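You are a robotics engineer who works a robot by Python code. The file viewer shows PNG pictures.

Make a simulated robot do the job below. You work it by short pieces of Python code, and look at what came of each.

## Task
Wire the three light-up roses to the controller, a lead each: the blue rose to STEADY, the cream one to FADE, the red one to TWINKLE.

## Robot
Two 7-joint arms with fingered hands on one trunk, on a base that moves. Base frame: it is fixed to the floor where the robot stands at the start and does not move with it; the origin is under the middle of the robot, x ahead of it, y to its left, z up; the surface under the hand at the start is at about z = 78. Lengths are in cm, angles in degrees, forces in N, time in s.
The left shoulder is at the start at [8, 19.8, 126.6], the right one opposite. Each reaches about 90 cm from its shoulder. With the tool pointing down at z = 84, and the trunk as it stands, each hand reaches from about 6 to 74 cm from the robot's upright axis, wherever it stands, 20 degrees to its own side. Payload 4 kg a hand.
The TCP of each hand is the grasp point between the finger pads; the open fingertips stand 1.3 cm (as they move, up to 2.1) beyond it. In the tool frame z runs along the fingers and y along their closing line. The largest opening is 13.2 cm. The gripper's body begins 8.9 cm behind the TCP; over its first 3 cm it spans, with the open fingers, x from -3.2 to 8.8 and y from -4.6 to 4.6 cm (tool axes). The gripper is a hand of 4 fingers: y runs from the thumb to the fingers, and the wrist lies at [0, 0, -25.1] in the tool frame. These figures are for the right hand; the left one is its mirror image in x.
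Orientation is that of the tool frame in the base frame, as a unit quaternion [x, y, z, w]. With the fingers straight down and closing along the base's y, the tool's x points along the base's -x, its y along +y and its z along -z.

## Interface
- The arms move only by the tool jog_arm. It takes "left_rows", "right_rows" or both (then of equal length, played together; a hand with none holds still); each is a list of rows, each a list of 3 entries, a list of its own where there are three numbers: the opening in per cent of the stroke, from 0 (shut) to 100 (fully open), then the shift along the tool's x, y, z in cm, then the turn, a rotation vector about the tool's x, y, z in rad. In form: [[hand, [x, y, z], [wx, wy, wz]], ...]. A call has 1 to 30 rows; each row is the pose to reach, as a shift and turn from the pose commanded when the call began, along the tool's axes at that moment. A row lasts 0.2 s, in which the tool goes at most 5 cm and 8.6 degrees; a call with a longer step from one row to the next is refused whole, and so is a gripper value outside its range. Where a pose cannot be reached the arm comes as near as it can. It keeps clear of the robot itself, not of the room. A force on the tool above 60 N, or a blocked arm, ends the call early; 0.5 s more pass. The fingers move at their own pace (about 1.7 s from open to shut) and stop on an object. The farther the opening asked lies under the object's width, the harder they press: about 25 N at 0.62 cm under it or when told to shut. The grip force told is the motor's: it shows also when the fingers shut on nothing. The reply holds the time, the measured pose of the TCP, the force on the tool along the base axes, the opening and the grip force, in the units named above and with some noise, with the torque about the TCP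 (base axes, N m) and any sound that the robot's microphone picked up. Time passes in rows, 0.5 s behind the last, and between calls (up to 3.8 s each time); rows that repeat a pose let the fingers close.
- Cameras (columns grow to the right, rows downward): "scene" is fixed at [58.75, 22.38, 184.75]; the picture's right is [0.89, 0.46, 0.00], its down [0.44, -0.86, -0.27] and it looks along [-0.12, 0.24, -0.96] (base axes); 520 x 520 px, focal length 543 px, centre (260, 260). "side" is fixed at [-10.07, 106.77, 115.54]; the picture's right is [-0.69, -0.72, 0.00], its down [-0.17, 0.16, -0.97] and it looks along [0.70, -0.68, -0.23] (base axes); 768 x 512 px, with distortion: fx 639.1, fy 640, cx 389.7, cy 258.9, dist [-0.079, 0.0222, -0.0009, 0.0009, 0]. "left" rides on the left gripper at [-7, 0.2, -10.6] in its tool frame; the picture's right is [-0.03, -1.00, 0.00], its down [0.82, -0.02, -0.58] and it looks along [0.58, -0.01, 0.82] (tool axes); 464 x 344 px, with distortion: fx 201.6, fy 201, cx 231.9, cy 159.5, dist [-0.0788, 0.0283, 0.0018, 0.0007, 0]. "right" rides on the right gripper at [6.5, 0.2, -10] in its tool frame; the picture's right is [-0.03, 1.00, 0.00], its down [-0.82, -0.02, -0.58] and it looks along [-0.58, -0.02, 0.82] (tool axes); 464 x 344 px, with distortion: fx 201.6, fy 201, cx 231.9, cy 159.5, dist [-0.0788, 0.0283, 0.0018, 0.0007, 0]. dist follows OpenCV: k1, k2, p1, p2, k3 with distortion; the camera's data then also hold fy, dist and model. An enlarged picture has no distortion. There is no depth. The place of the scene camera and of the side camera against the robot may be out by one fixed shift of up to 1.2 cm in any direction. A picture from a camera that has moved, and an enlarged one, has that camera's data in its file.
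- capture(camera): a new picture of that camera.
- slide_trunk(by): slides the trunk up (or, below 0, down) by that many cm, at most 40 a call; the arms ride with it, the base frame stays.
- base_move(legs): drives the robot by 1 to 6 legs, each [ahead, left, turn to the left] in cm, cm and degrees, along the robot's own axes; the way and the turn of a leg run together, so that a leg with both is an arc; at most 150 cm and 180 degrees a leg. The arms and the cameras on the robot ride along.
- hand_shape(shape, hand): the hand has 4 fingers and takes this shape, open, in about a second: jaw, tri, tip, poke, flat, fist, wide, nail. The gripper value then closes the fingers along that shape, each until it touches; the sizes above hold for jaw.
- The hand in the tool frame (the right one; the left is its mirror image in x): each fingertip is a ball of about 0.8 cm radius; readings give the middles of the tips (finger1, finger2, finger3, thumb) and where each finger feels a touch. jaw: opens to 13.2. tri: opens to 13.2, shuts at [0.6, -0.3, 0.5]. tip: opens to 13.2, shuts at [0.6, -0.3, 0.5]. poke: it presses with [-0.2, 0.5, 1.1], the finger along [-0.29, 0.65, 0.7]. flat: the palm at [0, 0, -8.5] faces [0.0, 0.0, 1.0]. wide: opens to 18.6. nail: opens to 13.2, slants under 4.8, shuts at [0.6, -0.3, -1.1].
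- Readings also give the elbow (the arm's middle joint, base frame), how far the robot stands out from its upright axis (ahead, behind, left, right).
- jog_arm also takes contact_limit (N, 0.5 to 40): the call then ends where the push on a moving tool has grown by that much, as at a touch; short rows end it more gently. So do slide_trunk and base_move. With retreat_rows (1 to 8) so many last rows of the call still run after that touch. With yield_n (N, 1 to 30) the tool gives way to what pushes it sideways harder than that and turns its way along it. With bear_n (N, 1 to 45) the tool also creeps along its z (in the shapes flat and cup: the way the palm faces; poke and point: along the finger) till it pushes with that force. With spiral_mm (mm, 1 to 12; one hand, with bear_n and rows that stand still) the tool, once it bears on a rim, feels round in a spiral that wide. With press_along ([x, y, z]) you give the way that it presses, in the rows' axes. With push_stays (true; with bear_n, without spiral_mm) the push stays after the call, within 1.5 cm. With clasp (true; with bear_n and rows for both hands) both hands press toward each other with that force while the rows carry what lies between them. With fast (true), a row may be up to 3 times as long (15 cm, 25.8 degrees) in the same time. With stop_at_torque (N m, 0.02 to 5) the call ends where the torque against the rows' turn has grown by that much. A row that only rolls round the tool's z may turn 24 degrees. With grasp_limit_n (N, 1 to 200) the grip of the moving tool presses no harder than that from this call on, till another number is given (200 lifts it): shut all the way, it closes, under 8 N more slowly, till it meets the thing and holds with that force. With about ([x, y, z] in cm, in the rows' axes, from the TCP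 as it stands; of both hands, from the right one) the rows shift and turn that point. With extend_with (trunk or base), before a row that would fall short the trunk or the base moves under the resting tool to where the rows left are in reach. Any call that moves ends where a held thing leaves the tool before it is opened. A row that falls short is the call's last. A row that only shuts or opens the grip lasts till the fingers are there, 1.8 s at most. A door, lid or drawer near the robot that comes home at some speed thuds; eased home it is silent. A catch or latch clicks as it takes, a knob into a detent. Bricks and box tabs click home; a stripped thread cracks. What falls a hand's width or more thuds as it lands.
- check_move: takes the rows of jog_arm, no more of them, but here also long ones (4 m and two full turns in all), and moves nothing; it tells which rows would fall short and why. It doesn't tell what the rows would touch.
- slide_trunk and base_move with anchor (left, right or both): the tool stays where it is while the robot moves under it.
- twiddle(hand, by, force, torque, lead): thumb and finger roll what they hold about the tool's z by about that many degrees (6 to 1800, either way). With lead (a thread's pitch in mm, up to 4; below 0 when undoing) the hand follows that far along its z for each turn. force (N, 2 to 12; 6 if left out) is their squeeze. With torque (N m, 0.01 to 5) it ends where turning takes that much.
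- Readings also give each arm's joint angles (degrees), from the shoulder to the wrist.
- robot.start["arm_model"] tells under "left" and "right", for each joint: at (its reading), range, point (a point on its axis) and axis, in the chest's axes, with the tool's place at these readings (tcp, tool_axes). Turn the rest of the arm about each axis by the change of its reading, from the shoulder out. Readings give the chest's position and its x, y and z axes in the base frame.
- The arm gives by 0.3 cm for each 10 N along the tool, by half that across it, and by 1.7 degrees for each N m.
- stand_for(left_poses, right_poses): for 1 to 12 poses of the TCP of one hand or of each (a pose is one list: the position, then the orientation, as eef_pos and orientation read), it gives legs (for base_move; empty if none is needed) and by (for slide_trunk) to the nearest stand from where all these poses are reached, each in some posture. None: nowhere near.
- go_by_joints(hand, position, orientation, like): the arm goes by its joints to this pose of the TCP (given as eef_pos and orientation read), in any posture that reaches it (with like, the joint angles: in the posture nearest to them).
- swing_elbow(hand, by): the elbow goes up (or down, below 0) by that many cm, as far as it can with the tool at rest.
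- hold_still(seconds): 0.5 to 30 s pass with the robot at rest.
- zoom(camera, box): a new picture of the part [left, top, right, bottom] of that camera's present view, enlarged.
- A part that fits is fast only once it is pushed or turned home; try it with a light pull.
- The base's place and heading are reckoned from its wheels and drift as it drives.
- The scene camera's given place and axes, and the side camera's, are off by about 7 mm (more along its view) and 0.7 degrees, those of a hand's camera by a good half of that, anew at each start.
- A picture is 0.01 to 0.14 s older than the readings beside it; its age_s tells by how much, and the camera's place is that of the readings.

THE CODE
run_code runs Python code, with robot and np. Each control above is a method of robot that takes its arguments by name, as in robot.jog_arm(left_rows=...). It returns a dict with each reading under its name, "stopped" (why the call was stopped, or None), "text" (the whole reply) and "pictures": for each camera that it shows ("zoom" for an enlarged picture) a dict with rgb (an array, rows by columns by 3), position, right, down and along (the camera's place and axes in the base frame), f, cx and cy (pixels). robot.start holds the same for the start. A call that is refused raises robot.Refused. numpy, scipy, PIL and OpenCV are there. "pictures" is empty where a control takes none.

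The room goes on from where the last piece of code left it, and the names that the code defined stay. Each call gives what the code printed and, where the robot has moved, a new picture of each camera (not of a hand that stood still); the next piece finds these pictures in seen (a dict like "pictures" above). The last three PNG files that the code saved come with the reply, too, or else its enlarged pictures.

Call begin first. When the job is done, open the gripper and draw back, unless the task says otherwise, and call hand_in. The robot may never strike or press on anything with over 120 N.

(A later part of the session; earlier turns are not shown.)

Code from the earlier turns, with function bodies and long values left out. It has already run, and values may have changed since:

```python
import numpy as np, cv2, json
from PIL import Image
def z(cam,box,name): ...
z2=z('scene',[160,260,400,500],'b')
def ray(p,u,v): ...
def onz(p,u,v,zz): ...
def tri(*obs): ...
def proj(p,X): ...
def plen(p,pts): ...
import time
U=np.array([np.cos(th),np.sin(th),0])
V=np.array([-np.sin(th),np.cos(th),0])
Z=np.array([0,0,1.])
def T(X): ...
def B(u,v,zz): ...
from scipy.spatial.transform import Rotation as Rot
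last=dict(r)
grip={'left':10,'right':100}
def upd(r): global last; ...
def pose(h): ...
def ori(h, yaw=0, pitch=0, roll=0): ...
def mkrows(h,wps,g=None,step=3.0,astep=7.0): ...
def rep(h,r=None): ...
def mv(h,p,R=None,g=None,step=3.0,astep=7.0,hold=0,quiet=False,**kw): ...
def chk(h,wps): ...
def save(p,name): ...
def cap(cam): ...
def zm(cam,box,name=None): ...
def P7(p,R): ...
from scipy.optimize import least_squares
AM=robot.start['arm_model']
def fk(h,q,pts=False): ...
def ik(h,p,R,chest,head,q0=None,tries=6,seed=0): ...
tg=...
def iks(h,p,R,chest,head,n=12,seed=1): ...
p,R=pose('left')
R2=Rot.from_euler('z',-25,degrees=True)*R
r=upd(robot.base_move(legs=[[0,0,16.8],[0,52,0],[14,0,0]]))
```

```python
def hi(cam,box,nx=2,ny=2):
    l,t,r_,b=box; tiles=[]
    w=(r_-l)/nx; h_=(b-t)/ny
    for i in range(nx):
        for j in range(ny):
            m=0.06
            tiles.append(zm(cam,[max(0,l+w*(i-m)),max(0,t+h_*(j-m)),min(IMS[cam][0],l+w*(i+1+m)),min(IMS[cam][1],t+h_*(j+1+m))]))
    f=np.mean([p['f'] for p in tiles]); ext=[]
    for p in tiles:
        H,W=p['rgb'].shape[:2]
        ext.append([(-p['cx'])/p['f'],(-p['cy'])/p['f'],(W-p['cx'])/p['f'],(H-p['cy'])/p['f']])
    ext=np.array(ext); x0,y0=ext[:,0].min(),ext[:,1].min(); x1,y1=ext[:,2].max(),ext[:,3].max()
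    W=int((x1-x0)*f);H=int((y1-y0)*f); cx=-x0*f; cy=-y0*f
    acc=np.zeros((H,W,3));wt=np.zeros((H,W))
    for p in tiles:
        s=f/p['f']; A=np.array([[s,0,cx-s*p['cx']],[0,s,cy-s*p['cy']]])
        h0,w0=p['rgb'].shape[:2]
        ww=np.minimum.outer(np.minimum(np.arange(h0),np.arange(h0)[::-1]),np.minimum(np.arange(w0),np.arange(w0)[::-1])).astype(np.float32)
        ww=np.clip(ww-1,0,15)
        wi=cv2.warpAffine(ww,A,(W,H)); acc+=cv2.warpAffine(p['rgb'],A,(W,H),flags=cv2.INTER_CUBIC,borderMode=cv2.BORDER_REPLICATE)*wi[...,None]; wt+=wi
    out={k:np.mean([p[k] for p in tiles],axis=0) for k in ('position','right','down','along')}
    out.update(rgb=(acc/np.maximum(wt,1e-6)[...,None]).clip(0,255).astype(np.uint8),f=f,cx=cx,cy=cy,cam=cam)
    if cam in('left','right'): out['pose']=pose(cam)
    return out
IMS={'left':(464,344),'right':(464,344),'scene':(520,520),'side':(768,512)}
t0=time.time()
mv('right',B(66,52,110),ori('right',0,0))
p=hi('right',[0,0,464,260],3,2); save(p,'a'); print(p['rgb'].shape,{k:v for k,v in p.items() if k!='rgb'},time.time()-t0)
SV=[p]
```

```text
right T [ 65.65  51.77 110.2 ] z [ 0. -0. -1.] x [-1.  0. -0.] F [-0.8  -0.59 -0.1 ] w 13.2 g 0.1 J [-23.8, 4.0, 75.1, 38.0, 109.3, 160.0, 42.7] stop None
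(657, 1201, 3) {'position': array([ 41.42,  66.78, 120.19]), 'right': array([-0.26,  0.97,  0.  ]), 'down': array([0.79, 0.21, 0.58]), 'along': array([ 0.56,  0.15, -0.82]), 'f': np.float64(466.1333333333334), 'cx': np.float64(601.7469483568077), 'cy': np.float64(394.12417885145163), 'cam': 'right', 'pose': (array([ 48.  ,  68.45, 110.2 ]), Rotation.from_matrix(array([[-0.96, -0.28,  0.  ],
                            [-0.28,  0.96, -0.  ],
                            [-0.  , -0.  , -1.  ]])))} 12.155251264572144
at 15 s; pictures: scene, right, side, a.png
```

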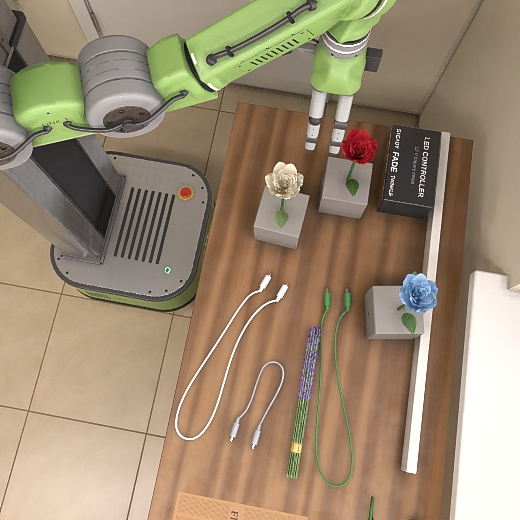

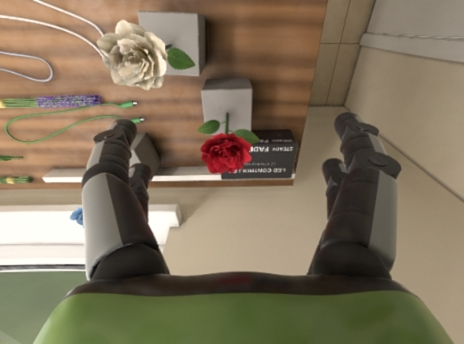

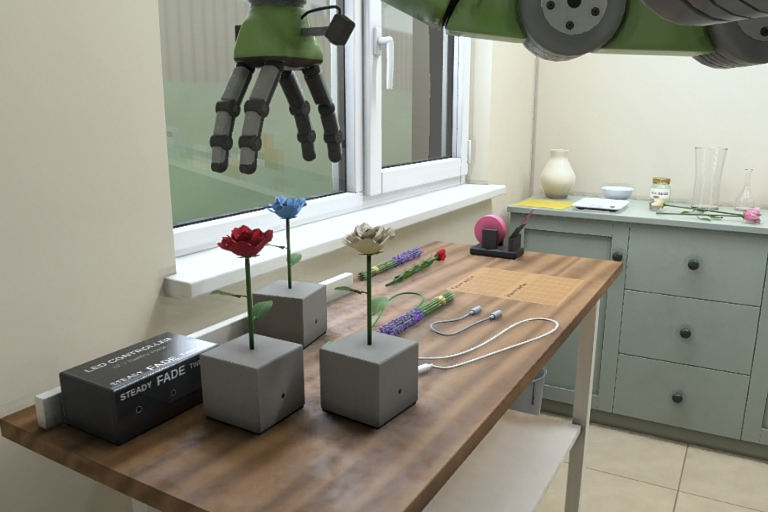

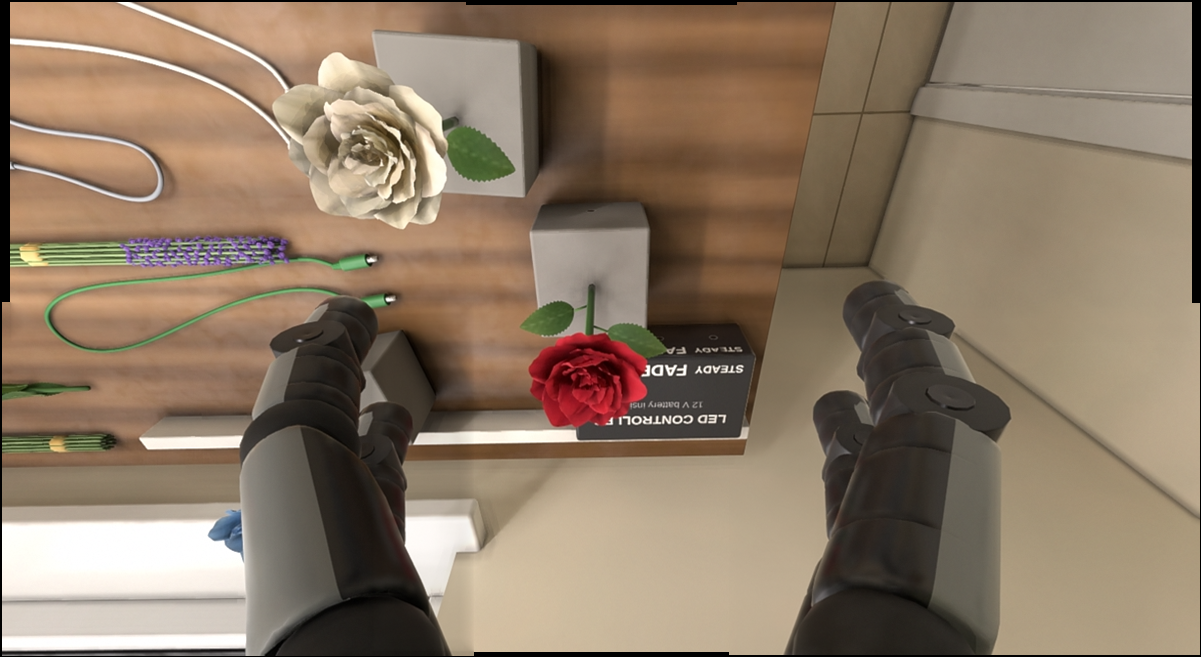

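```python
mv('right',B(66,14,110),ori('right',0,0))
r=upd(robot.slide_trunk(by=-10)); rep('right',r); rep('left')
CV=[]
for (u,v,zz,yaw,pt,rl) in [(62,12,95,0,0,0),(66,8,95,70,0,0),(66,12,93,-80,0,0),(60,10,92,0,20,0)]:
    r=mv('right',B(u,v,zz),ori('right',yaw,pt,rl),hold=2)
    p=hi('right',[40,0,424,240],2,2); CV.append(p)
ims=[cv2.resize(p['rgb'],(700,440)) for p in CV]
Image.fromarray(np.vstack([np.hstack(ims[:2]),np.hstack(ims[2:])])).save('a.png')
```

```text
right T [ 66.34  13.92 109.84] z [-0.  0. -1.] x [-1. -0.  0.] F [-0.03 -0.1  -0.1 ] w 13.2 g 0.0 J [22.9, 5.8, 78.1, 29.8, 117.8, 150.7, 3.8] stop None
right T [66.31 14.04 99.95] z [-0.  0. -1.] x [-1. -0.  0.] F [-0.81  0.77  0.8 ] w 13.2 g 0.1 J [22.8, 5.0, 79.6, 27.5, 120.9, 146.9, 6.9] stop None
left T [ 52.68 106.54 102.99] z [ 0. -0. -1.] x [-1.    0.05 -0.  ] F [ 0.49 -0.46  0.5 ] w 1.34 g 0.1 J [49.4, -2.4, 87.4, 33.2, 106.1, 163.7, 144.7] stop None
right T [61.95 12.02 94.84] z [ 0.  0. -1.] x [-1. -0. -0.] F [-0.2   0.37  1.1 ] w 13.2 g 0.1 J [27.5, -6.4, 78.9, 37.0, 125.5, 141.1, 6.8] stop None
  > right_mean force: [-0.28, -0.18, -0.94]
right T [65.9   8.01 95.16] z [-0.01 -0.   -1.  ] x [-0.34 -0.94  0.01] F [-0.19 -0.99 -1.1 ] w 13.2 g 0.0 J [29.2, 10.4, 74.2, 18.2, 133.4, 129.0, -56.5] stop None
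  > right_mean force: [-0.02, -0.11, -0.16]
right T [66.25 12.1  92.91] z [ 0.01 -0.   -1.  ] x [-0.18  0.98 -0.  ] F [-0.32 -1.05  0.3 ] w 13.2 g 0.1 J [25.0, 8.6, 51.7, 51.1, 123.3, 143.8, 87.3] stop None
  > right_mean force: [0.31, -0.23, 0.08]
right T [59.9   9.79 91.91] z [ 0.34 -0.   -0.94] x [-0.94 -0.   -0.34] F [-0.74  0.33  0.9 ] w 13.2 g 0.0 J [37.9, -19.4, 60.8, 73.6, 149.8, 122.8, 12.4] stop None
  > right_mean force: [0.04, 0.02, -0.13]
at 33 s; pictures: scene, right, left, side, a.png
```

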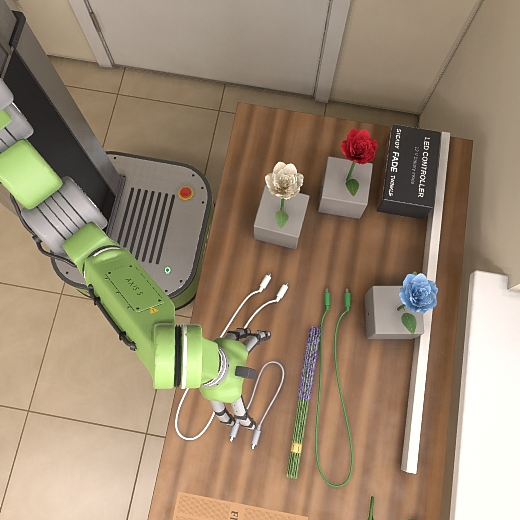

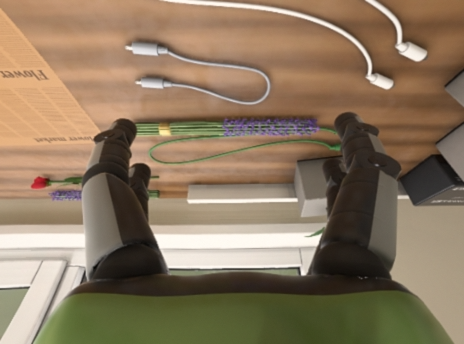

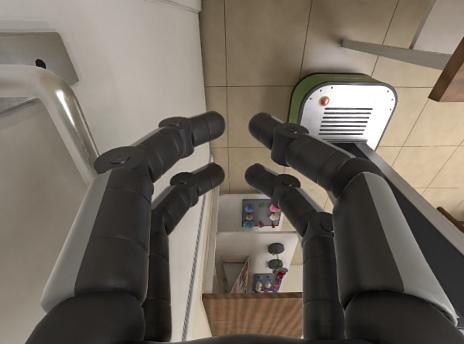

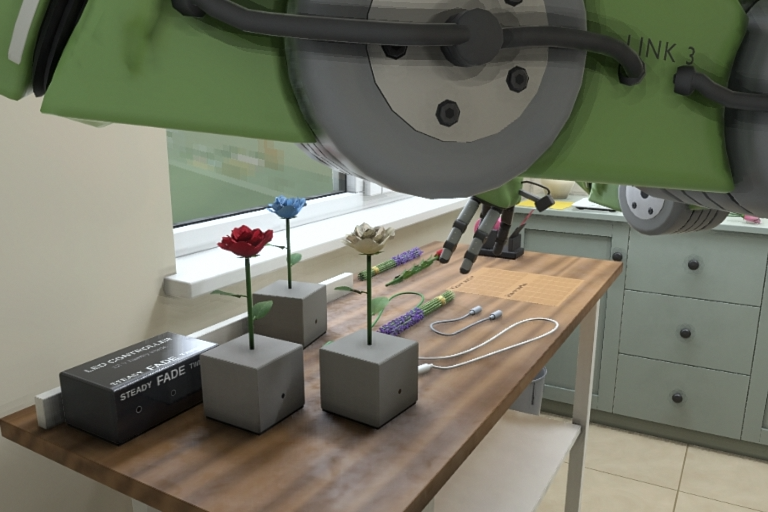

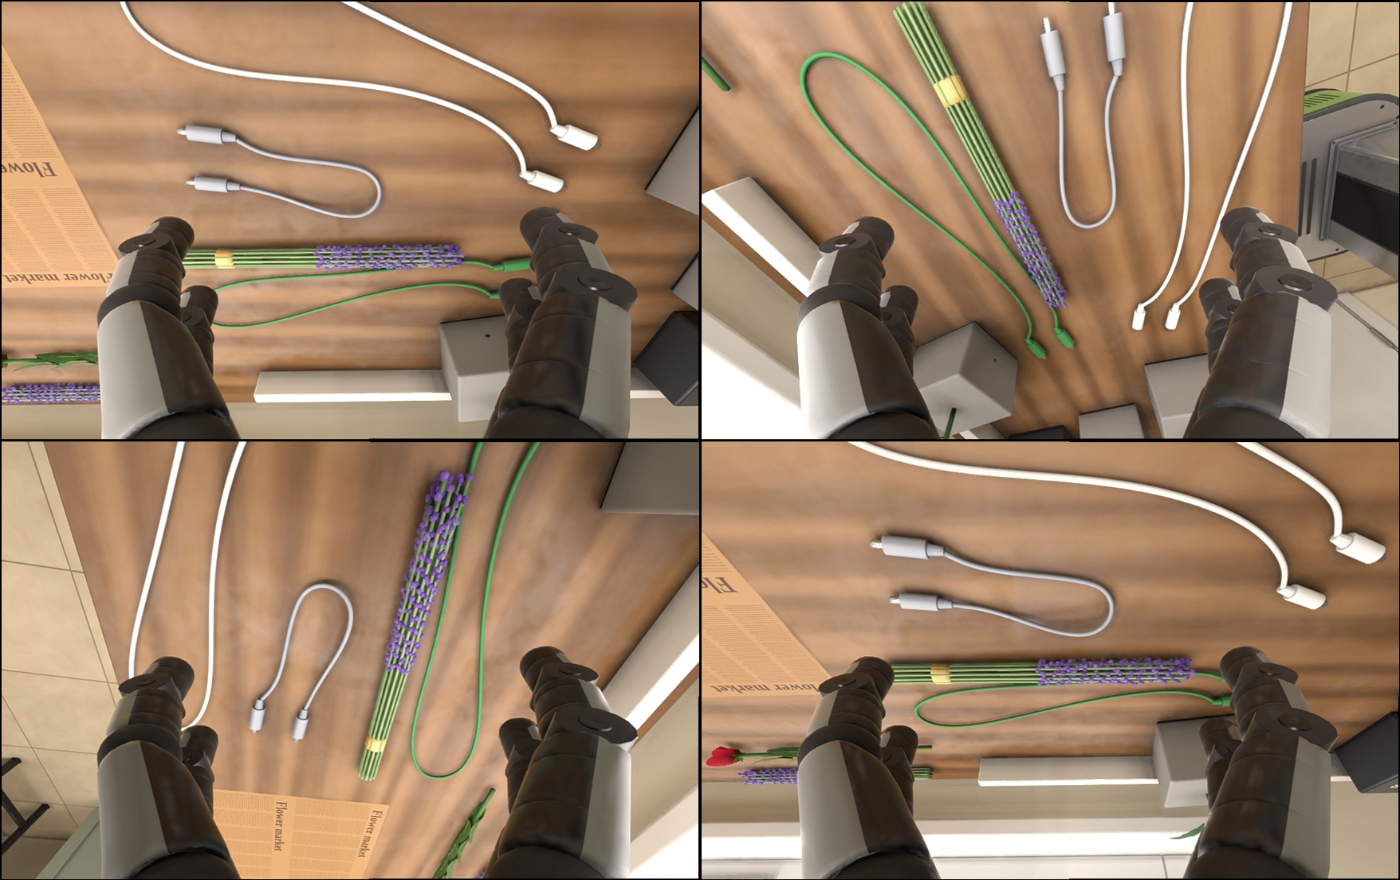

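```python
def projN(p,X):
    X=X-np.array(p['position']); c=np.stack([X@np.array(p[k]) for k in('right','down','along')],-1)
    return np.stack([p['cx']+p['f']*c[...,0]/c[...,2],p['cy']+p.get('fy',p['f'])*c[...,1]/c[...,2]],-1)
def ortho(p,u0,u1,v0,v1,zz,res=20,grid=0):
    # picture: up = +u, left = +v
    us=u1-(np.arange(int((u1-u0)*res))+.5)/res; vs=v1-(np.arange(int((v1-v0)*res))+.5)/res
    X=us[:,None,None]*U+vs[None,:,None]*V+zz*Z
    m=projN(p,X).astype(np.float32)
    im=cv2.remap(p['rgb'],m[...,0]-.5,m[...,1]-.5,cv2.INTER_CUBIC)
    if grid:
        im=im.copy(); ov=im.copy()
        for a in np.arange(np.ceil(u0/grid)*grid,u1,grid):
            y=int(round((u1-a)*res-.5)); cv2.line(ov,(0,y),(im.shape[1],y),(0,255,255),1)
        for a in np.arange(np.ceil(v0/grid)*grid,v1,grid):
            x=int(round((v1-a)*res-.5)); cv2.line(ov,(x,0),(x,im.shape[0]),(0,255,255),1)
        im=cv2.addWeighted(im,.7,ov,.3,0)
        for a in np.arange(np.ceil(u0/grid)*grid,u1,grid): cv2.putText(im,'%g'%a,(2,int((u1-a)*res)-2),0,.4,(255,255,0),1)
        for a in np.arange(np.ceil(v0/grid)*grid,v1,grid): cv2.putText(im,'%g'%a,(int((v1-a)*res)+2,11),0,.4,(255,255,0),1)
    return im
O=[ortho(p,54,82,-8,32,78.4,16,5) for p in CV]
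Image.fromarray(np.vstack([np.hstack(O[:2]),np.hstack(O[2:])])).save('a.png')
Image.fromarray(ortho(z2,54,82,-8,32,78.4,16,5)).save('b.png')
```

```text
at 33 s; pictures: a.png, b.png
```

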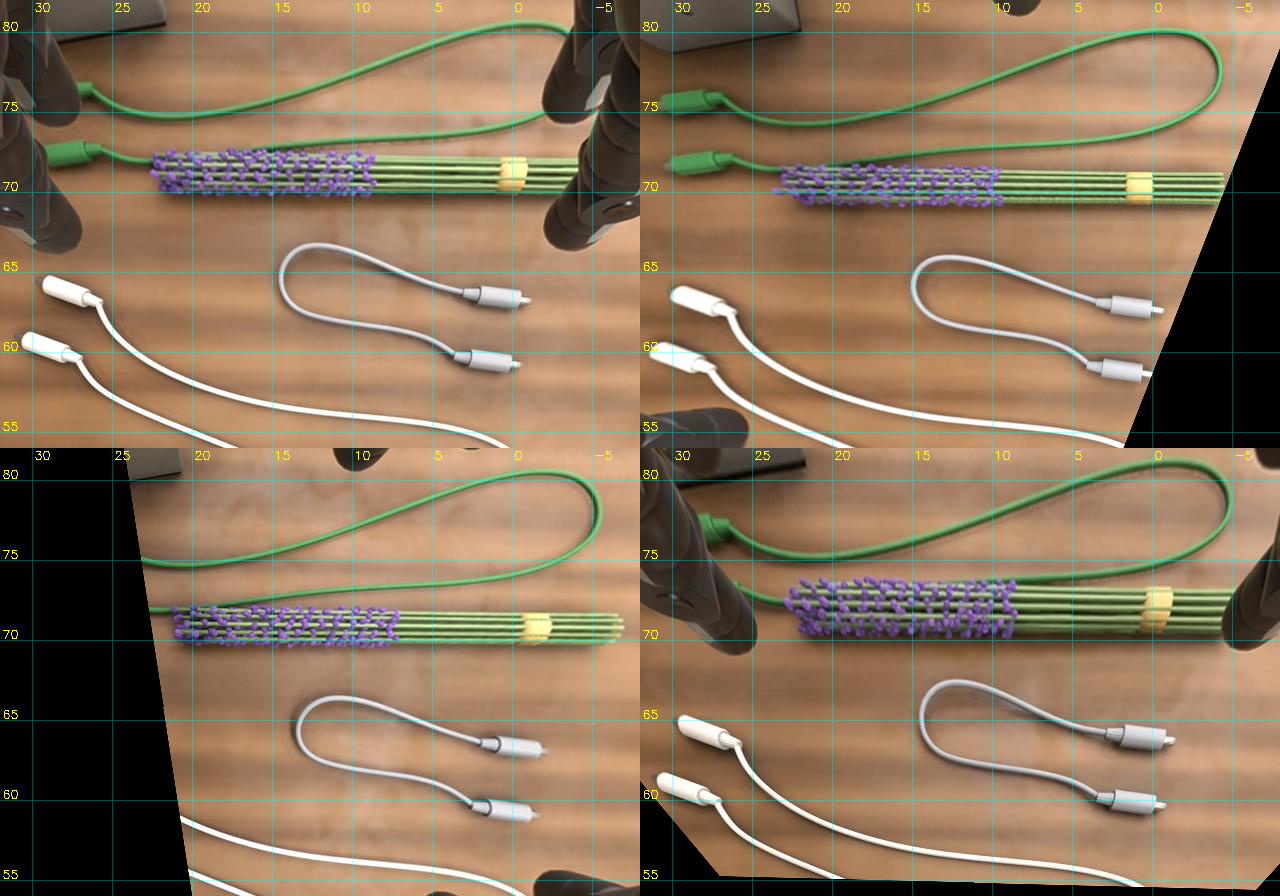

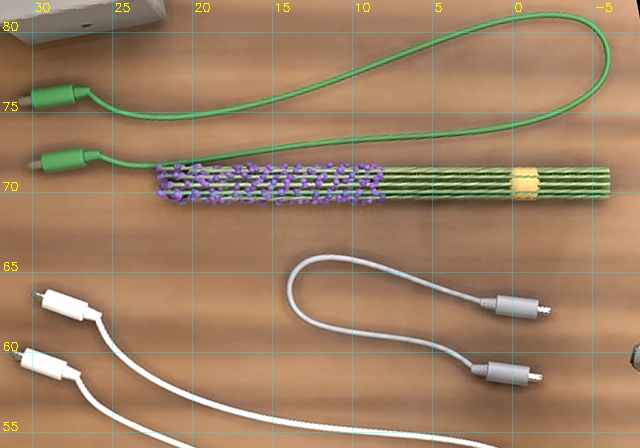

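```python
CAL={'right':np.zeros(6),'left':np.zeros(6),'scene':np.zeros(6),'side':np.zeros(6)}
def corr(p,c=None,cam=None):
    c=CAL[cam or p['cam']] if c is None else c
    M=np.array([p['right'],p['down'],p['along']],float).T
    u_,s_,vt=np.linalg.svd(M); M=u_@vt
    M2=M@Rot.from_rotvec(np.radians(c[3:6])).as_matrix()
    q=dict(p); q.update(position=np.array(p['position'])+M@c[:3],right=M2[:,0],down=M2[:,1],along=M2[:,2]); return q
def feat(im):
    g=im.astype(np.float32); a=g[...,1]-0.6*g[...,0]+0.3*g[...,2]
    return cv2.GaussianBlur(a,(0,0),1.0)
def match(views,seeds,res=30,half=1.8,srch=1.8,thr=0.75,cals=None):
    obs=[]
    for si,(u,v,zz,ref) in enumerate(seeds):
        pr=corr(views[ref]); t=feat(ortho(pr,u-half,u+half,v-half,v+half,zz,res))
        for vi,p in enumerate(views):
            pc=corr(p); h2=half+srch
            o=ortho(pc,u-h2,u+h2,v-h2,v+h2,zz,res)
            m=cv2.matchTemplate(feat(o),t,cv2.TM_CCOEFF_NORMED); y,x=np.unravel_index(m.argmax(),m.shape)
            if m[y,x]<thr or min(x,y)<1 or x>m.shape[1]-2 or y>m.shape[0]-2: continue
            if (o[y:y+t.shape[0],x:x+t.shape[1]].sum(-1)<60).mean()>0.02: continue
            dx=.5*(m[y,x-1]-m[y,x+1])/(m[y,x-1]-2*m[y,x]+m[y,x+1]); dy=.5*(m[y-1,x]-m[y+1,x])/(m[y-1,x]-2*m[y,x]+m[y+1,x])
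            X=B(u+srch-(y+dy)/res,v+srch-(x+dx)/res,zz)
            obs.append((si,vi,projN(pc,X),m[y,x]))
    return obs
seeds=[(65.3,13.3,78.2,0),(63.5,1.0,78.6,0),(59.5,1.6,78.6,0),(63.4,27,78.6,0),(60,28.2,78.6,0),(62.8,13.3,78.2,0),(78.6,-2.7,78.2,1),(76,-2.5,78.2,1),(72,27.5,78.6,1),(75.6,27.5,78.6,1),(71,0,79.5,0),(71,21.5,79.5,0),(71,9,79.5,0)]
def solve(views,seeds,obs,cam='right',prior=(0.4,0.5)):
    def f(x):
        vs=[corr(p,x[:6]) for p in views]; X=x[6:].reshape(-1,3); r=[]
        for si,vi,px,_ in obs:
            o,d=ray(vs[vi],*px); e=X[si]-o; r+=list((e-d*(e@d))/0.06)
        r+=list(x[:3]/prior[0])+list(x[3:6]/prior[1])
        r+=list((X-X0).ravel()/3)
        return np.array(r)
    X0=np.array([B(*s[:3]) for s in seeds])
    o=least_squares(f,np.r_[CAL[cam],X0.ravel()],loss='soft_l1')
    cov=np.linalg.inv(o.jac.T@o.jac)
    print('cal',o.x[:6],'sd',np.sqrt(np.diag(cov))[:6])
    e=np.linalg.norm(o.fun[:3*len(obs)].reshape(-1,3),axis=1)*0.06
    for si in range(len(seeds)): print(si,T(o.x[6:].reshape(-1,3)[si]),[(vi,round(float(ee),2)) for (s,vi,_,_),ee in zip(obs,e) if s==si])
    return o.x[:6]
obs=match(CV,seeds); CAL['right']=solve(CV,seeds,obs)
O=[ortho(corr(p),54,82,-8,32,78.4,16,5) for p in CV]
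Image.fromarray(np.vstack([np.hstack(O[:2]),np.hstack(O[2:])])).save('a.png')
```

```text
cal [-0.42  0.13 -2.22  0.21  0.23 -0.14] sd [0.12 0.13 0.31 0.17 0.25 0.27]
0 [64.4  13.04 79.12] [(0, 0.04), (1, 0.07), (2, 0.06), (3, 0.1)]
1 [62.77  0.08 79.06] [(0, 0.07), (1, 0.05), (2, 0.05), (3, 0.03)]
2 [58.55  0.69 79.06] [(0, 0.06), (1, 0.07), (2, 0.06), (3, 0.03)]
3 [62.56 27.61 78.87] [(0, 0.01), (1, 0.01), (3, 0.0)]
4 [58.94 28.88 78.83] [(0, 0.02), (1, 0.05), (3, 0.03)]
5 [62.   13.07 78.55] [(0, 0.06), (1, 0.14), (2, 0.05), (3, 0.03)]
6 [79.41 -4.22 78.5 ] [(1, 0.03), (2, 0.03), (3, 0.04)]
7 [76.65 -4.01 78.5 ] [(1, 0.02), (2, 0.02), (3, 0.03)]
8 [72.25 27.65 78.9 ] [(0, 0.01), (1, 0.01)]
9 [76.04 27.64 78.93] [(1, 0.0)]
10 [70.69 -0.96 79.95] [(0, 0.06), (1, 0.02), (2, 0.05)]
11 [70.81 21.9  79.53] [(0, 0.0)]
12 [70.88  8.5  79.48] [(0, 0.0)]
at 33 s; pictures: a.png
```

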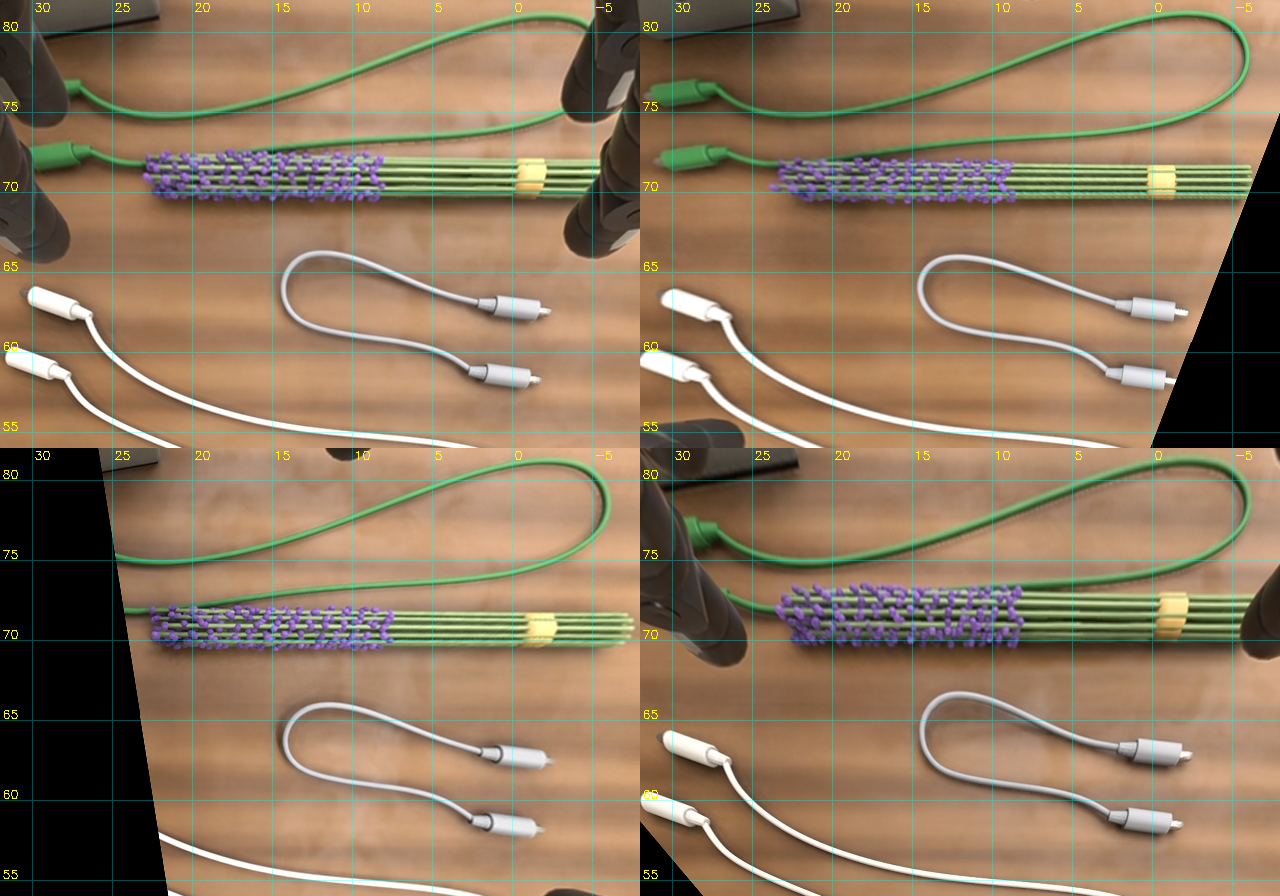

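```python
def drawtips(p,h,cal,color,im,tips=None):
    q=corr(p,cal); P,R=p['pose']
    for t in (tips or last[h+'_fingertips']):
        X=P+R.apply(t); d=X-q['position']; L=np.linalg.norm(d); d/=L
        a=np.cross(d,[0,0,1.]);a/=np.linalg.norm(a);b=np.cross(d,a)
        ang=np.linspace(0,2*np.pi,60); C=X+0.8*(np.outer(np.cos(ang),a)+np.outer(np.sin(ang),b))
        cv2.polylines(im,[(projN(q,C)*16).astype(np.int32)],True,color,1,cv2.LINE_AA,4)
    return im
p=hi('right',[70,90,400,220],3,1)
im=p['rgb'].copy(); im=(255*(im/255.)**0.6).astype(np.uint8)
drawtips(p,'right',np.zeros(6),(255,0,0),im); drawtips(p,'right',CAL['right'],(0,255,0),im)
Image.fromarray(im).save('a.png'); FT=[(p,last['right_fingertips'])]
print(im.shape)
```

```text
(352, 993, 3)
at 33 s; pictures: a.png
```

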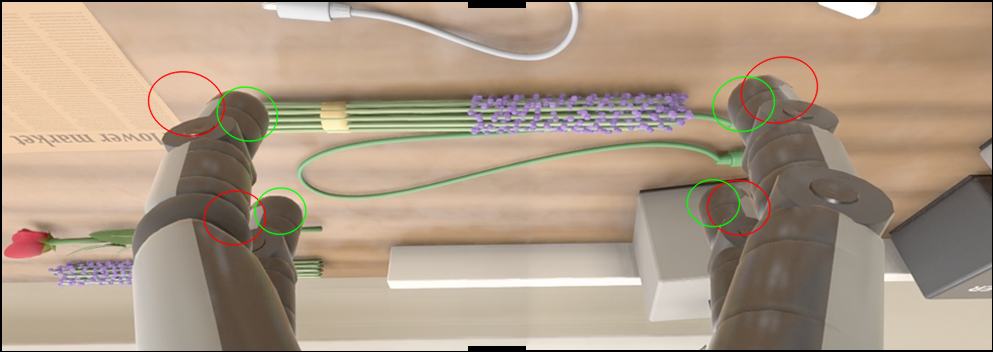

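```python
mv('right',B(60,10,92),ori('right',0,0),hold=1)
def setg(h,g,n=2,**kw):
    grip[h]=g
    return upd(robot.jog_arm(**{h+'_rows':[[float(g),[0,0,0],[0,0,0]]]*n},**kw))
ims=[]
for g,box in [(50,[130,90,334,220]),(12,[170,90,294,220])]:
    setg('right',g); p=hi('right',box,2,2); FT.append((p,last['right_fingertips'])); print(last['right_width'],last['right_fingertips'])
    im=(255*(p['rgb']/255.)**0.6).astype(np.uint8); drawtips(p,'right',CAL['right'],(0,255,0),im); ims.append(im)
Image.fromarray(ims[0]).save('a.png');Image.fromarray(ims[1]).save('b.png')
```

```text
right T [59.96 10.06 92.04] z [-0. -0. -1.] x [-1.  0.  0.] F [ 0.47  0.17 -0.1 ] w 13.2 g 0.2 J [30.7, -6.8, 67.5, 48.9, 124.9, 141.6, 3.5] stop None
6.54 [[1.85, 3.99, 0.52], [-1.78, 4.05, 0.48], [-1.86, -4.0, 0.46], [1.78, -4.13, 0.45]]
1.67 [[1.8, 1.59, 0.5], [-1.77, 1.57, 0.44], [-1.87, -1.5, 0.56], [1.78, -1.6, 0.52]]
at 38 s; pictures: scene, right, side, a.png, b.png
```

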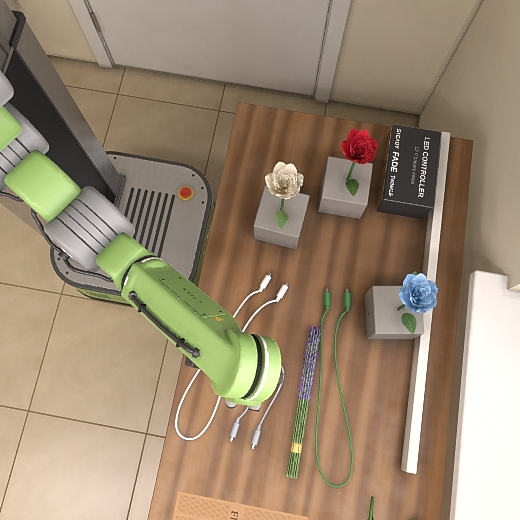

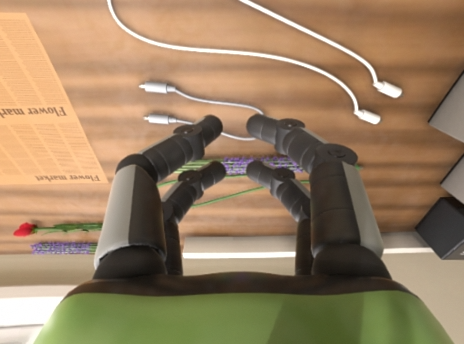

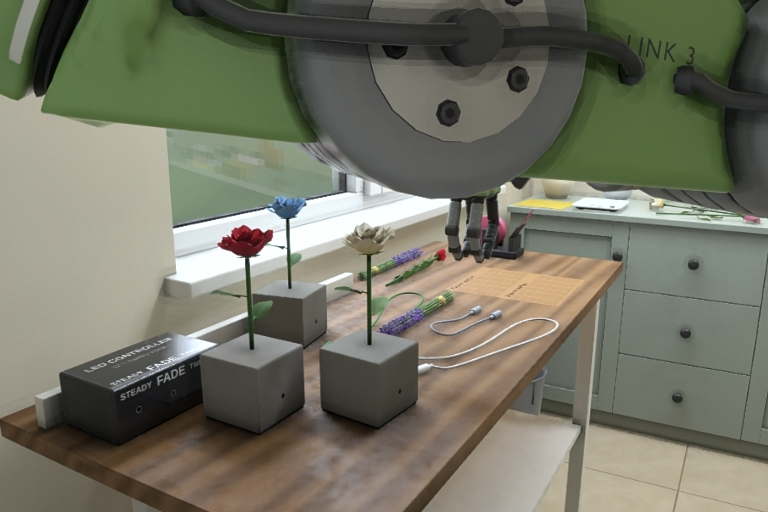

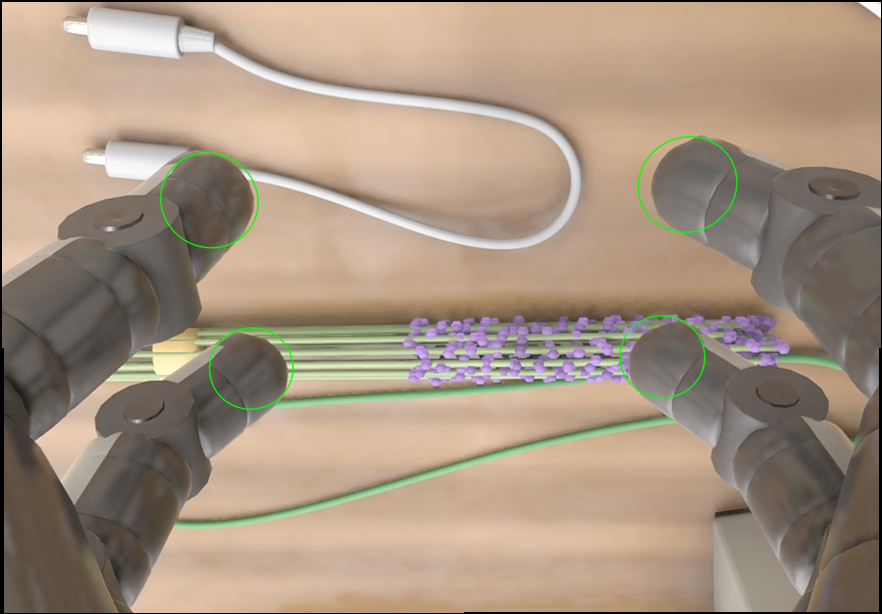

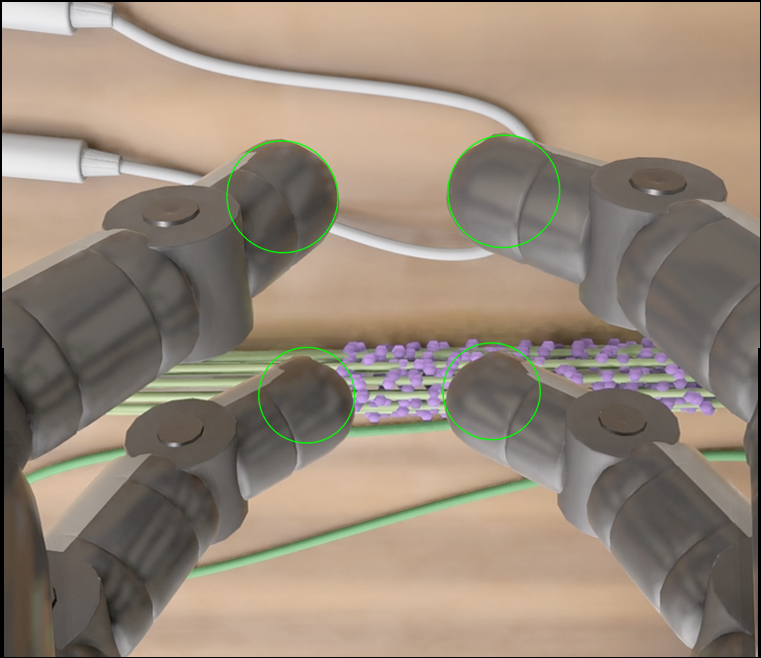

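```python
from scipy.ndimage import map_coordinates
def sil(p,w,cal,sx=1):
    q=corr(p,cal); P,R=p['pose']; g=cv2.GaussianBlur(p['rgb'].max(-1).astype(np.float32),(0,0),0.8); out=[]
    for tx in(1.8,-1.8):
        for sy in(1,-1):
            t=np.array([tx,sy*(w/2+.8),.5]); X=P+R.apply(t); c=projN(q,X); L=(X-q['position'])@q['along']; rad=q['f']*.8/L
            sgn=1 if c[0]<q['cx'] else -1
            for a in np.radians(np.arange(-70,50,10)):
                d=np.array([sgn*np.cos(a),np.sin(a)]); s=np.arange(0.5,1.5,0.01)*rad
                pts=c+s[:,None]*d; val=map_coordinates(g,[pts[:,1]-.5,pts[:,0]-.5],order=1)
                k=np.argmax(val>100)
                if k>3 and val[min(k+6,len(val)-1)]>115: out.append((X,pts[k]))
    return out
c0=CAL['right'].copy(); c0[2]=-1.6
SIL=[(p,sil(p,w,c0)) for (p,_),w in zip(FT,[13.2,6.6,1.584])]
print([len(s) for p,s in SIL])
def solve2(views,seeds,obs,SIL,cam='right'):
    X0=np.array([B(*s[:3]) for s in seeds])
    def f(x):
        vs=[corr(p,x[:6]) for p in views]; X=x[7:].reshape(-1,3); r=[]
        for si,vi,px,_ in obs:
            o,d=ray(vs[vi],*px); e=X[si]-o; r+=list((e-d*(e@d))/0.06)
        for p,s in SIL:
            q=corr(p,x[:6])
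            for Xb,px in s:
                o,d=ray(q,*px); e=Xb-o; r.append((np.linalg.norm(e-d*(e@d))-x[6])/0.08)
        r+=list(x[:3]/np.array([.4,.4,1.5]))+list(x[3:6]/.5)+[(x[6]-.8)/.03]
        r+=list((X-X0).ravel()/3)
        return np.array(r)
    o=least_squares(f,np.r_[c0,.8,X0.ravel()],loss='soft_l1')
    cov=np.linalg.inv(o.jac.T@o.jac)
    print('cal',o.x[:7],'sd',np.sqrt(np.diag(cov))[:7])
    n=3*len(obs); print('sil rms',np.std(o.fun[n:n+sum(len(s) for p,s in SIL)])*.08)
    e=np.linalg.norm(o.fun[:n].reshape(-1,3),axis=1)*0.06
    for si in range(len(seeds)): print(si,T(o.x[7:].reshape(-1,3)[si]),[(vi,round(float(ee),2)) for (s,vi,_,_),ee in zip(obs,e) if s==si])
    return o.x[:6]
seeds=[(64.6,13.1,78.4,0),(62.8,0.0,78.9,0),(58.6,0.7,78.9,0),(62.6,27.6,78.8,0),(59,28.9,78.8,0),(62,13.1,78.4,0),(79.4,-4.2,78.4,1),(76.6,-4,78.4,1),(72.2,27.6,78.8,1),(70.7,-1,79.9,0)]
obs=match(CV,seeds,srch=0.8)
CAL['right']=solve2(CV,seeds,obs,SIL)
ims=[]
for (p,s),w in zip(SIL,[13.2,6.6,1.584]):
    im=(255*(p['rgb']/255.)**0.6).astype(np.uint8); drawtips(p,'right',CAL['right'],(0,255,0),im,[[a,b*(w/2+.8),.5] for a in(1.8,-1.8) for b in(1,-1)])
    for X,px in s: cv2.circle(im,(int(px[0]),int(px[1])),1,(255,0,0),-1)
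    ims.append(im)
for n,im in zip('abc',ims): Image.fromarray(im).save(n+'.png')
```

```text
[30, 42, 43]
cal [-0.43 -0.1  -1.54  0.14  0.13  0.27  0.85] sd [0.03 0.04 0.06 0.11 0.09 0.13 0.02]
sil rms 0.057950416612305204
0 [64.43 13.01 79.06] [(0, 0.08), (1, 0.06), (2, 0.06), (3, 0.12)]
1 [62.83  0.3  79.02] [(0, 0.13), (1, 0.06), (2, 0.04), (3, 0.02)]
2 [58.75  1.01 79.01] [(0, 0.13), (1, 0.06), (2, 0.05), (3, 0.02)]
3 [62.8  27.22 78.86] [(0, 0.06), (1, 0.03), (3, 0.02)]
4 [59.27 28.49 78.84] [(0, 0.05), (1, 0.02), (3, 0.03)]
5 [62.13 13.05 78.56] [(0, 0.12), (1, 0.14), (2, 0.03), (3, 0.02)]
6 [78.95 -3.93 78.48] [(1, 0.01), (2, 0.02), (3, 0.0)]
7 [76.24 -3.7  78.47] [(1, 0.02), (2, 0.02), (3, 0.03)]
8 [72.21 27.21 78.73] [(0, 0.02), (1, 0.02)]
9 [70.56 -0.78 79.87] [(0, 0.11), (1, 0.04), (2, 0.05)]
at 38 s; pictures: a.png, b.png, c.png
```

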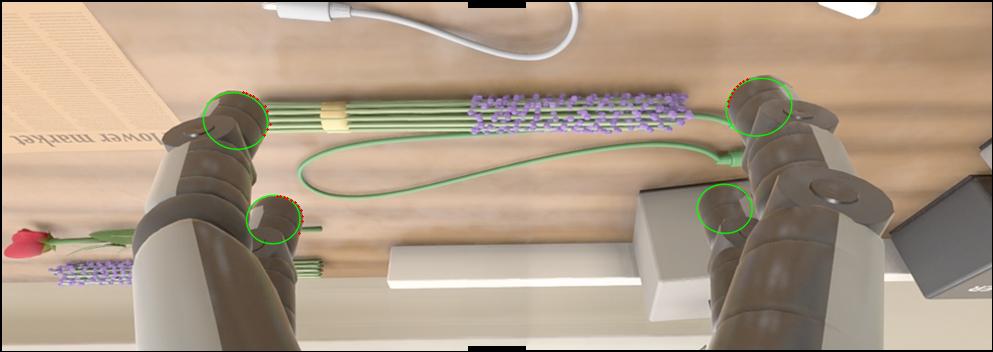

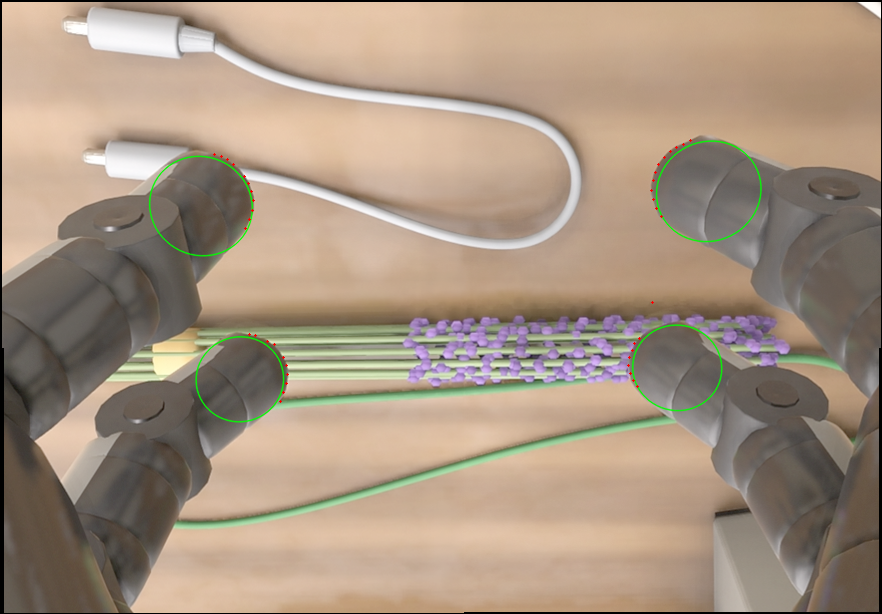

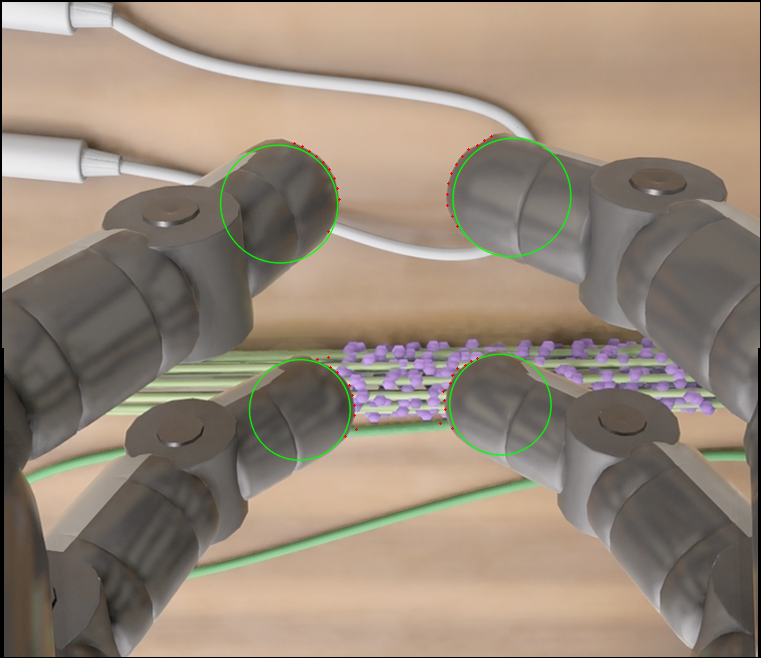

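```python
r=upd(robot.slide_trunk(by=10))
setg('right',100)
mv('right',B(70,28,104),ori('right',85,15),hold=1)
p=hi('right',[120,40,360,240],2,2); SV.append(p); save(p,'a')
O=[ortho(corr(q),52,92,34,70,87.3,18,2) for q in SV]
Image.fromarray(np.hstack(O)).save('b.png')
def chest(): return np.array(last['chest position']),last['robot x, y, heading'][2]
print(T(chest()[0]))
for q in iks('left',B(62,72,106),ori('left',-90,60),*chest()): print(q.round(0))
print(last['left_joint angles'])
```

```text
right T [ 69.97  28.   104.09] z [ 0.02  0.27 -0.96] x [-0.08 -0.96 -0.27] F [-0.03 -1.14  0.2 ] w 13.17 g 0.0 J [13.5, 3.8, 69.9, 31.7, 144.2, 136.9, -56.9] stop None
[ 14.55  53.21 141.8 ]
[  29.   -5.   59.   44.  134. -164. -113.]
[  29.   -8.   85.    7.  112. -144. -143.]
[49.5, -2.7, 87.0, 33.7, 106.4, 163.4, 144.9]
at 45 s; pictures: scene, right, left, side, a.png, b.png
```

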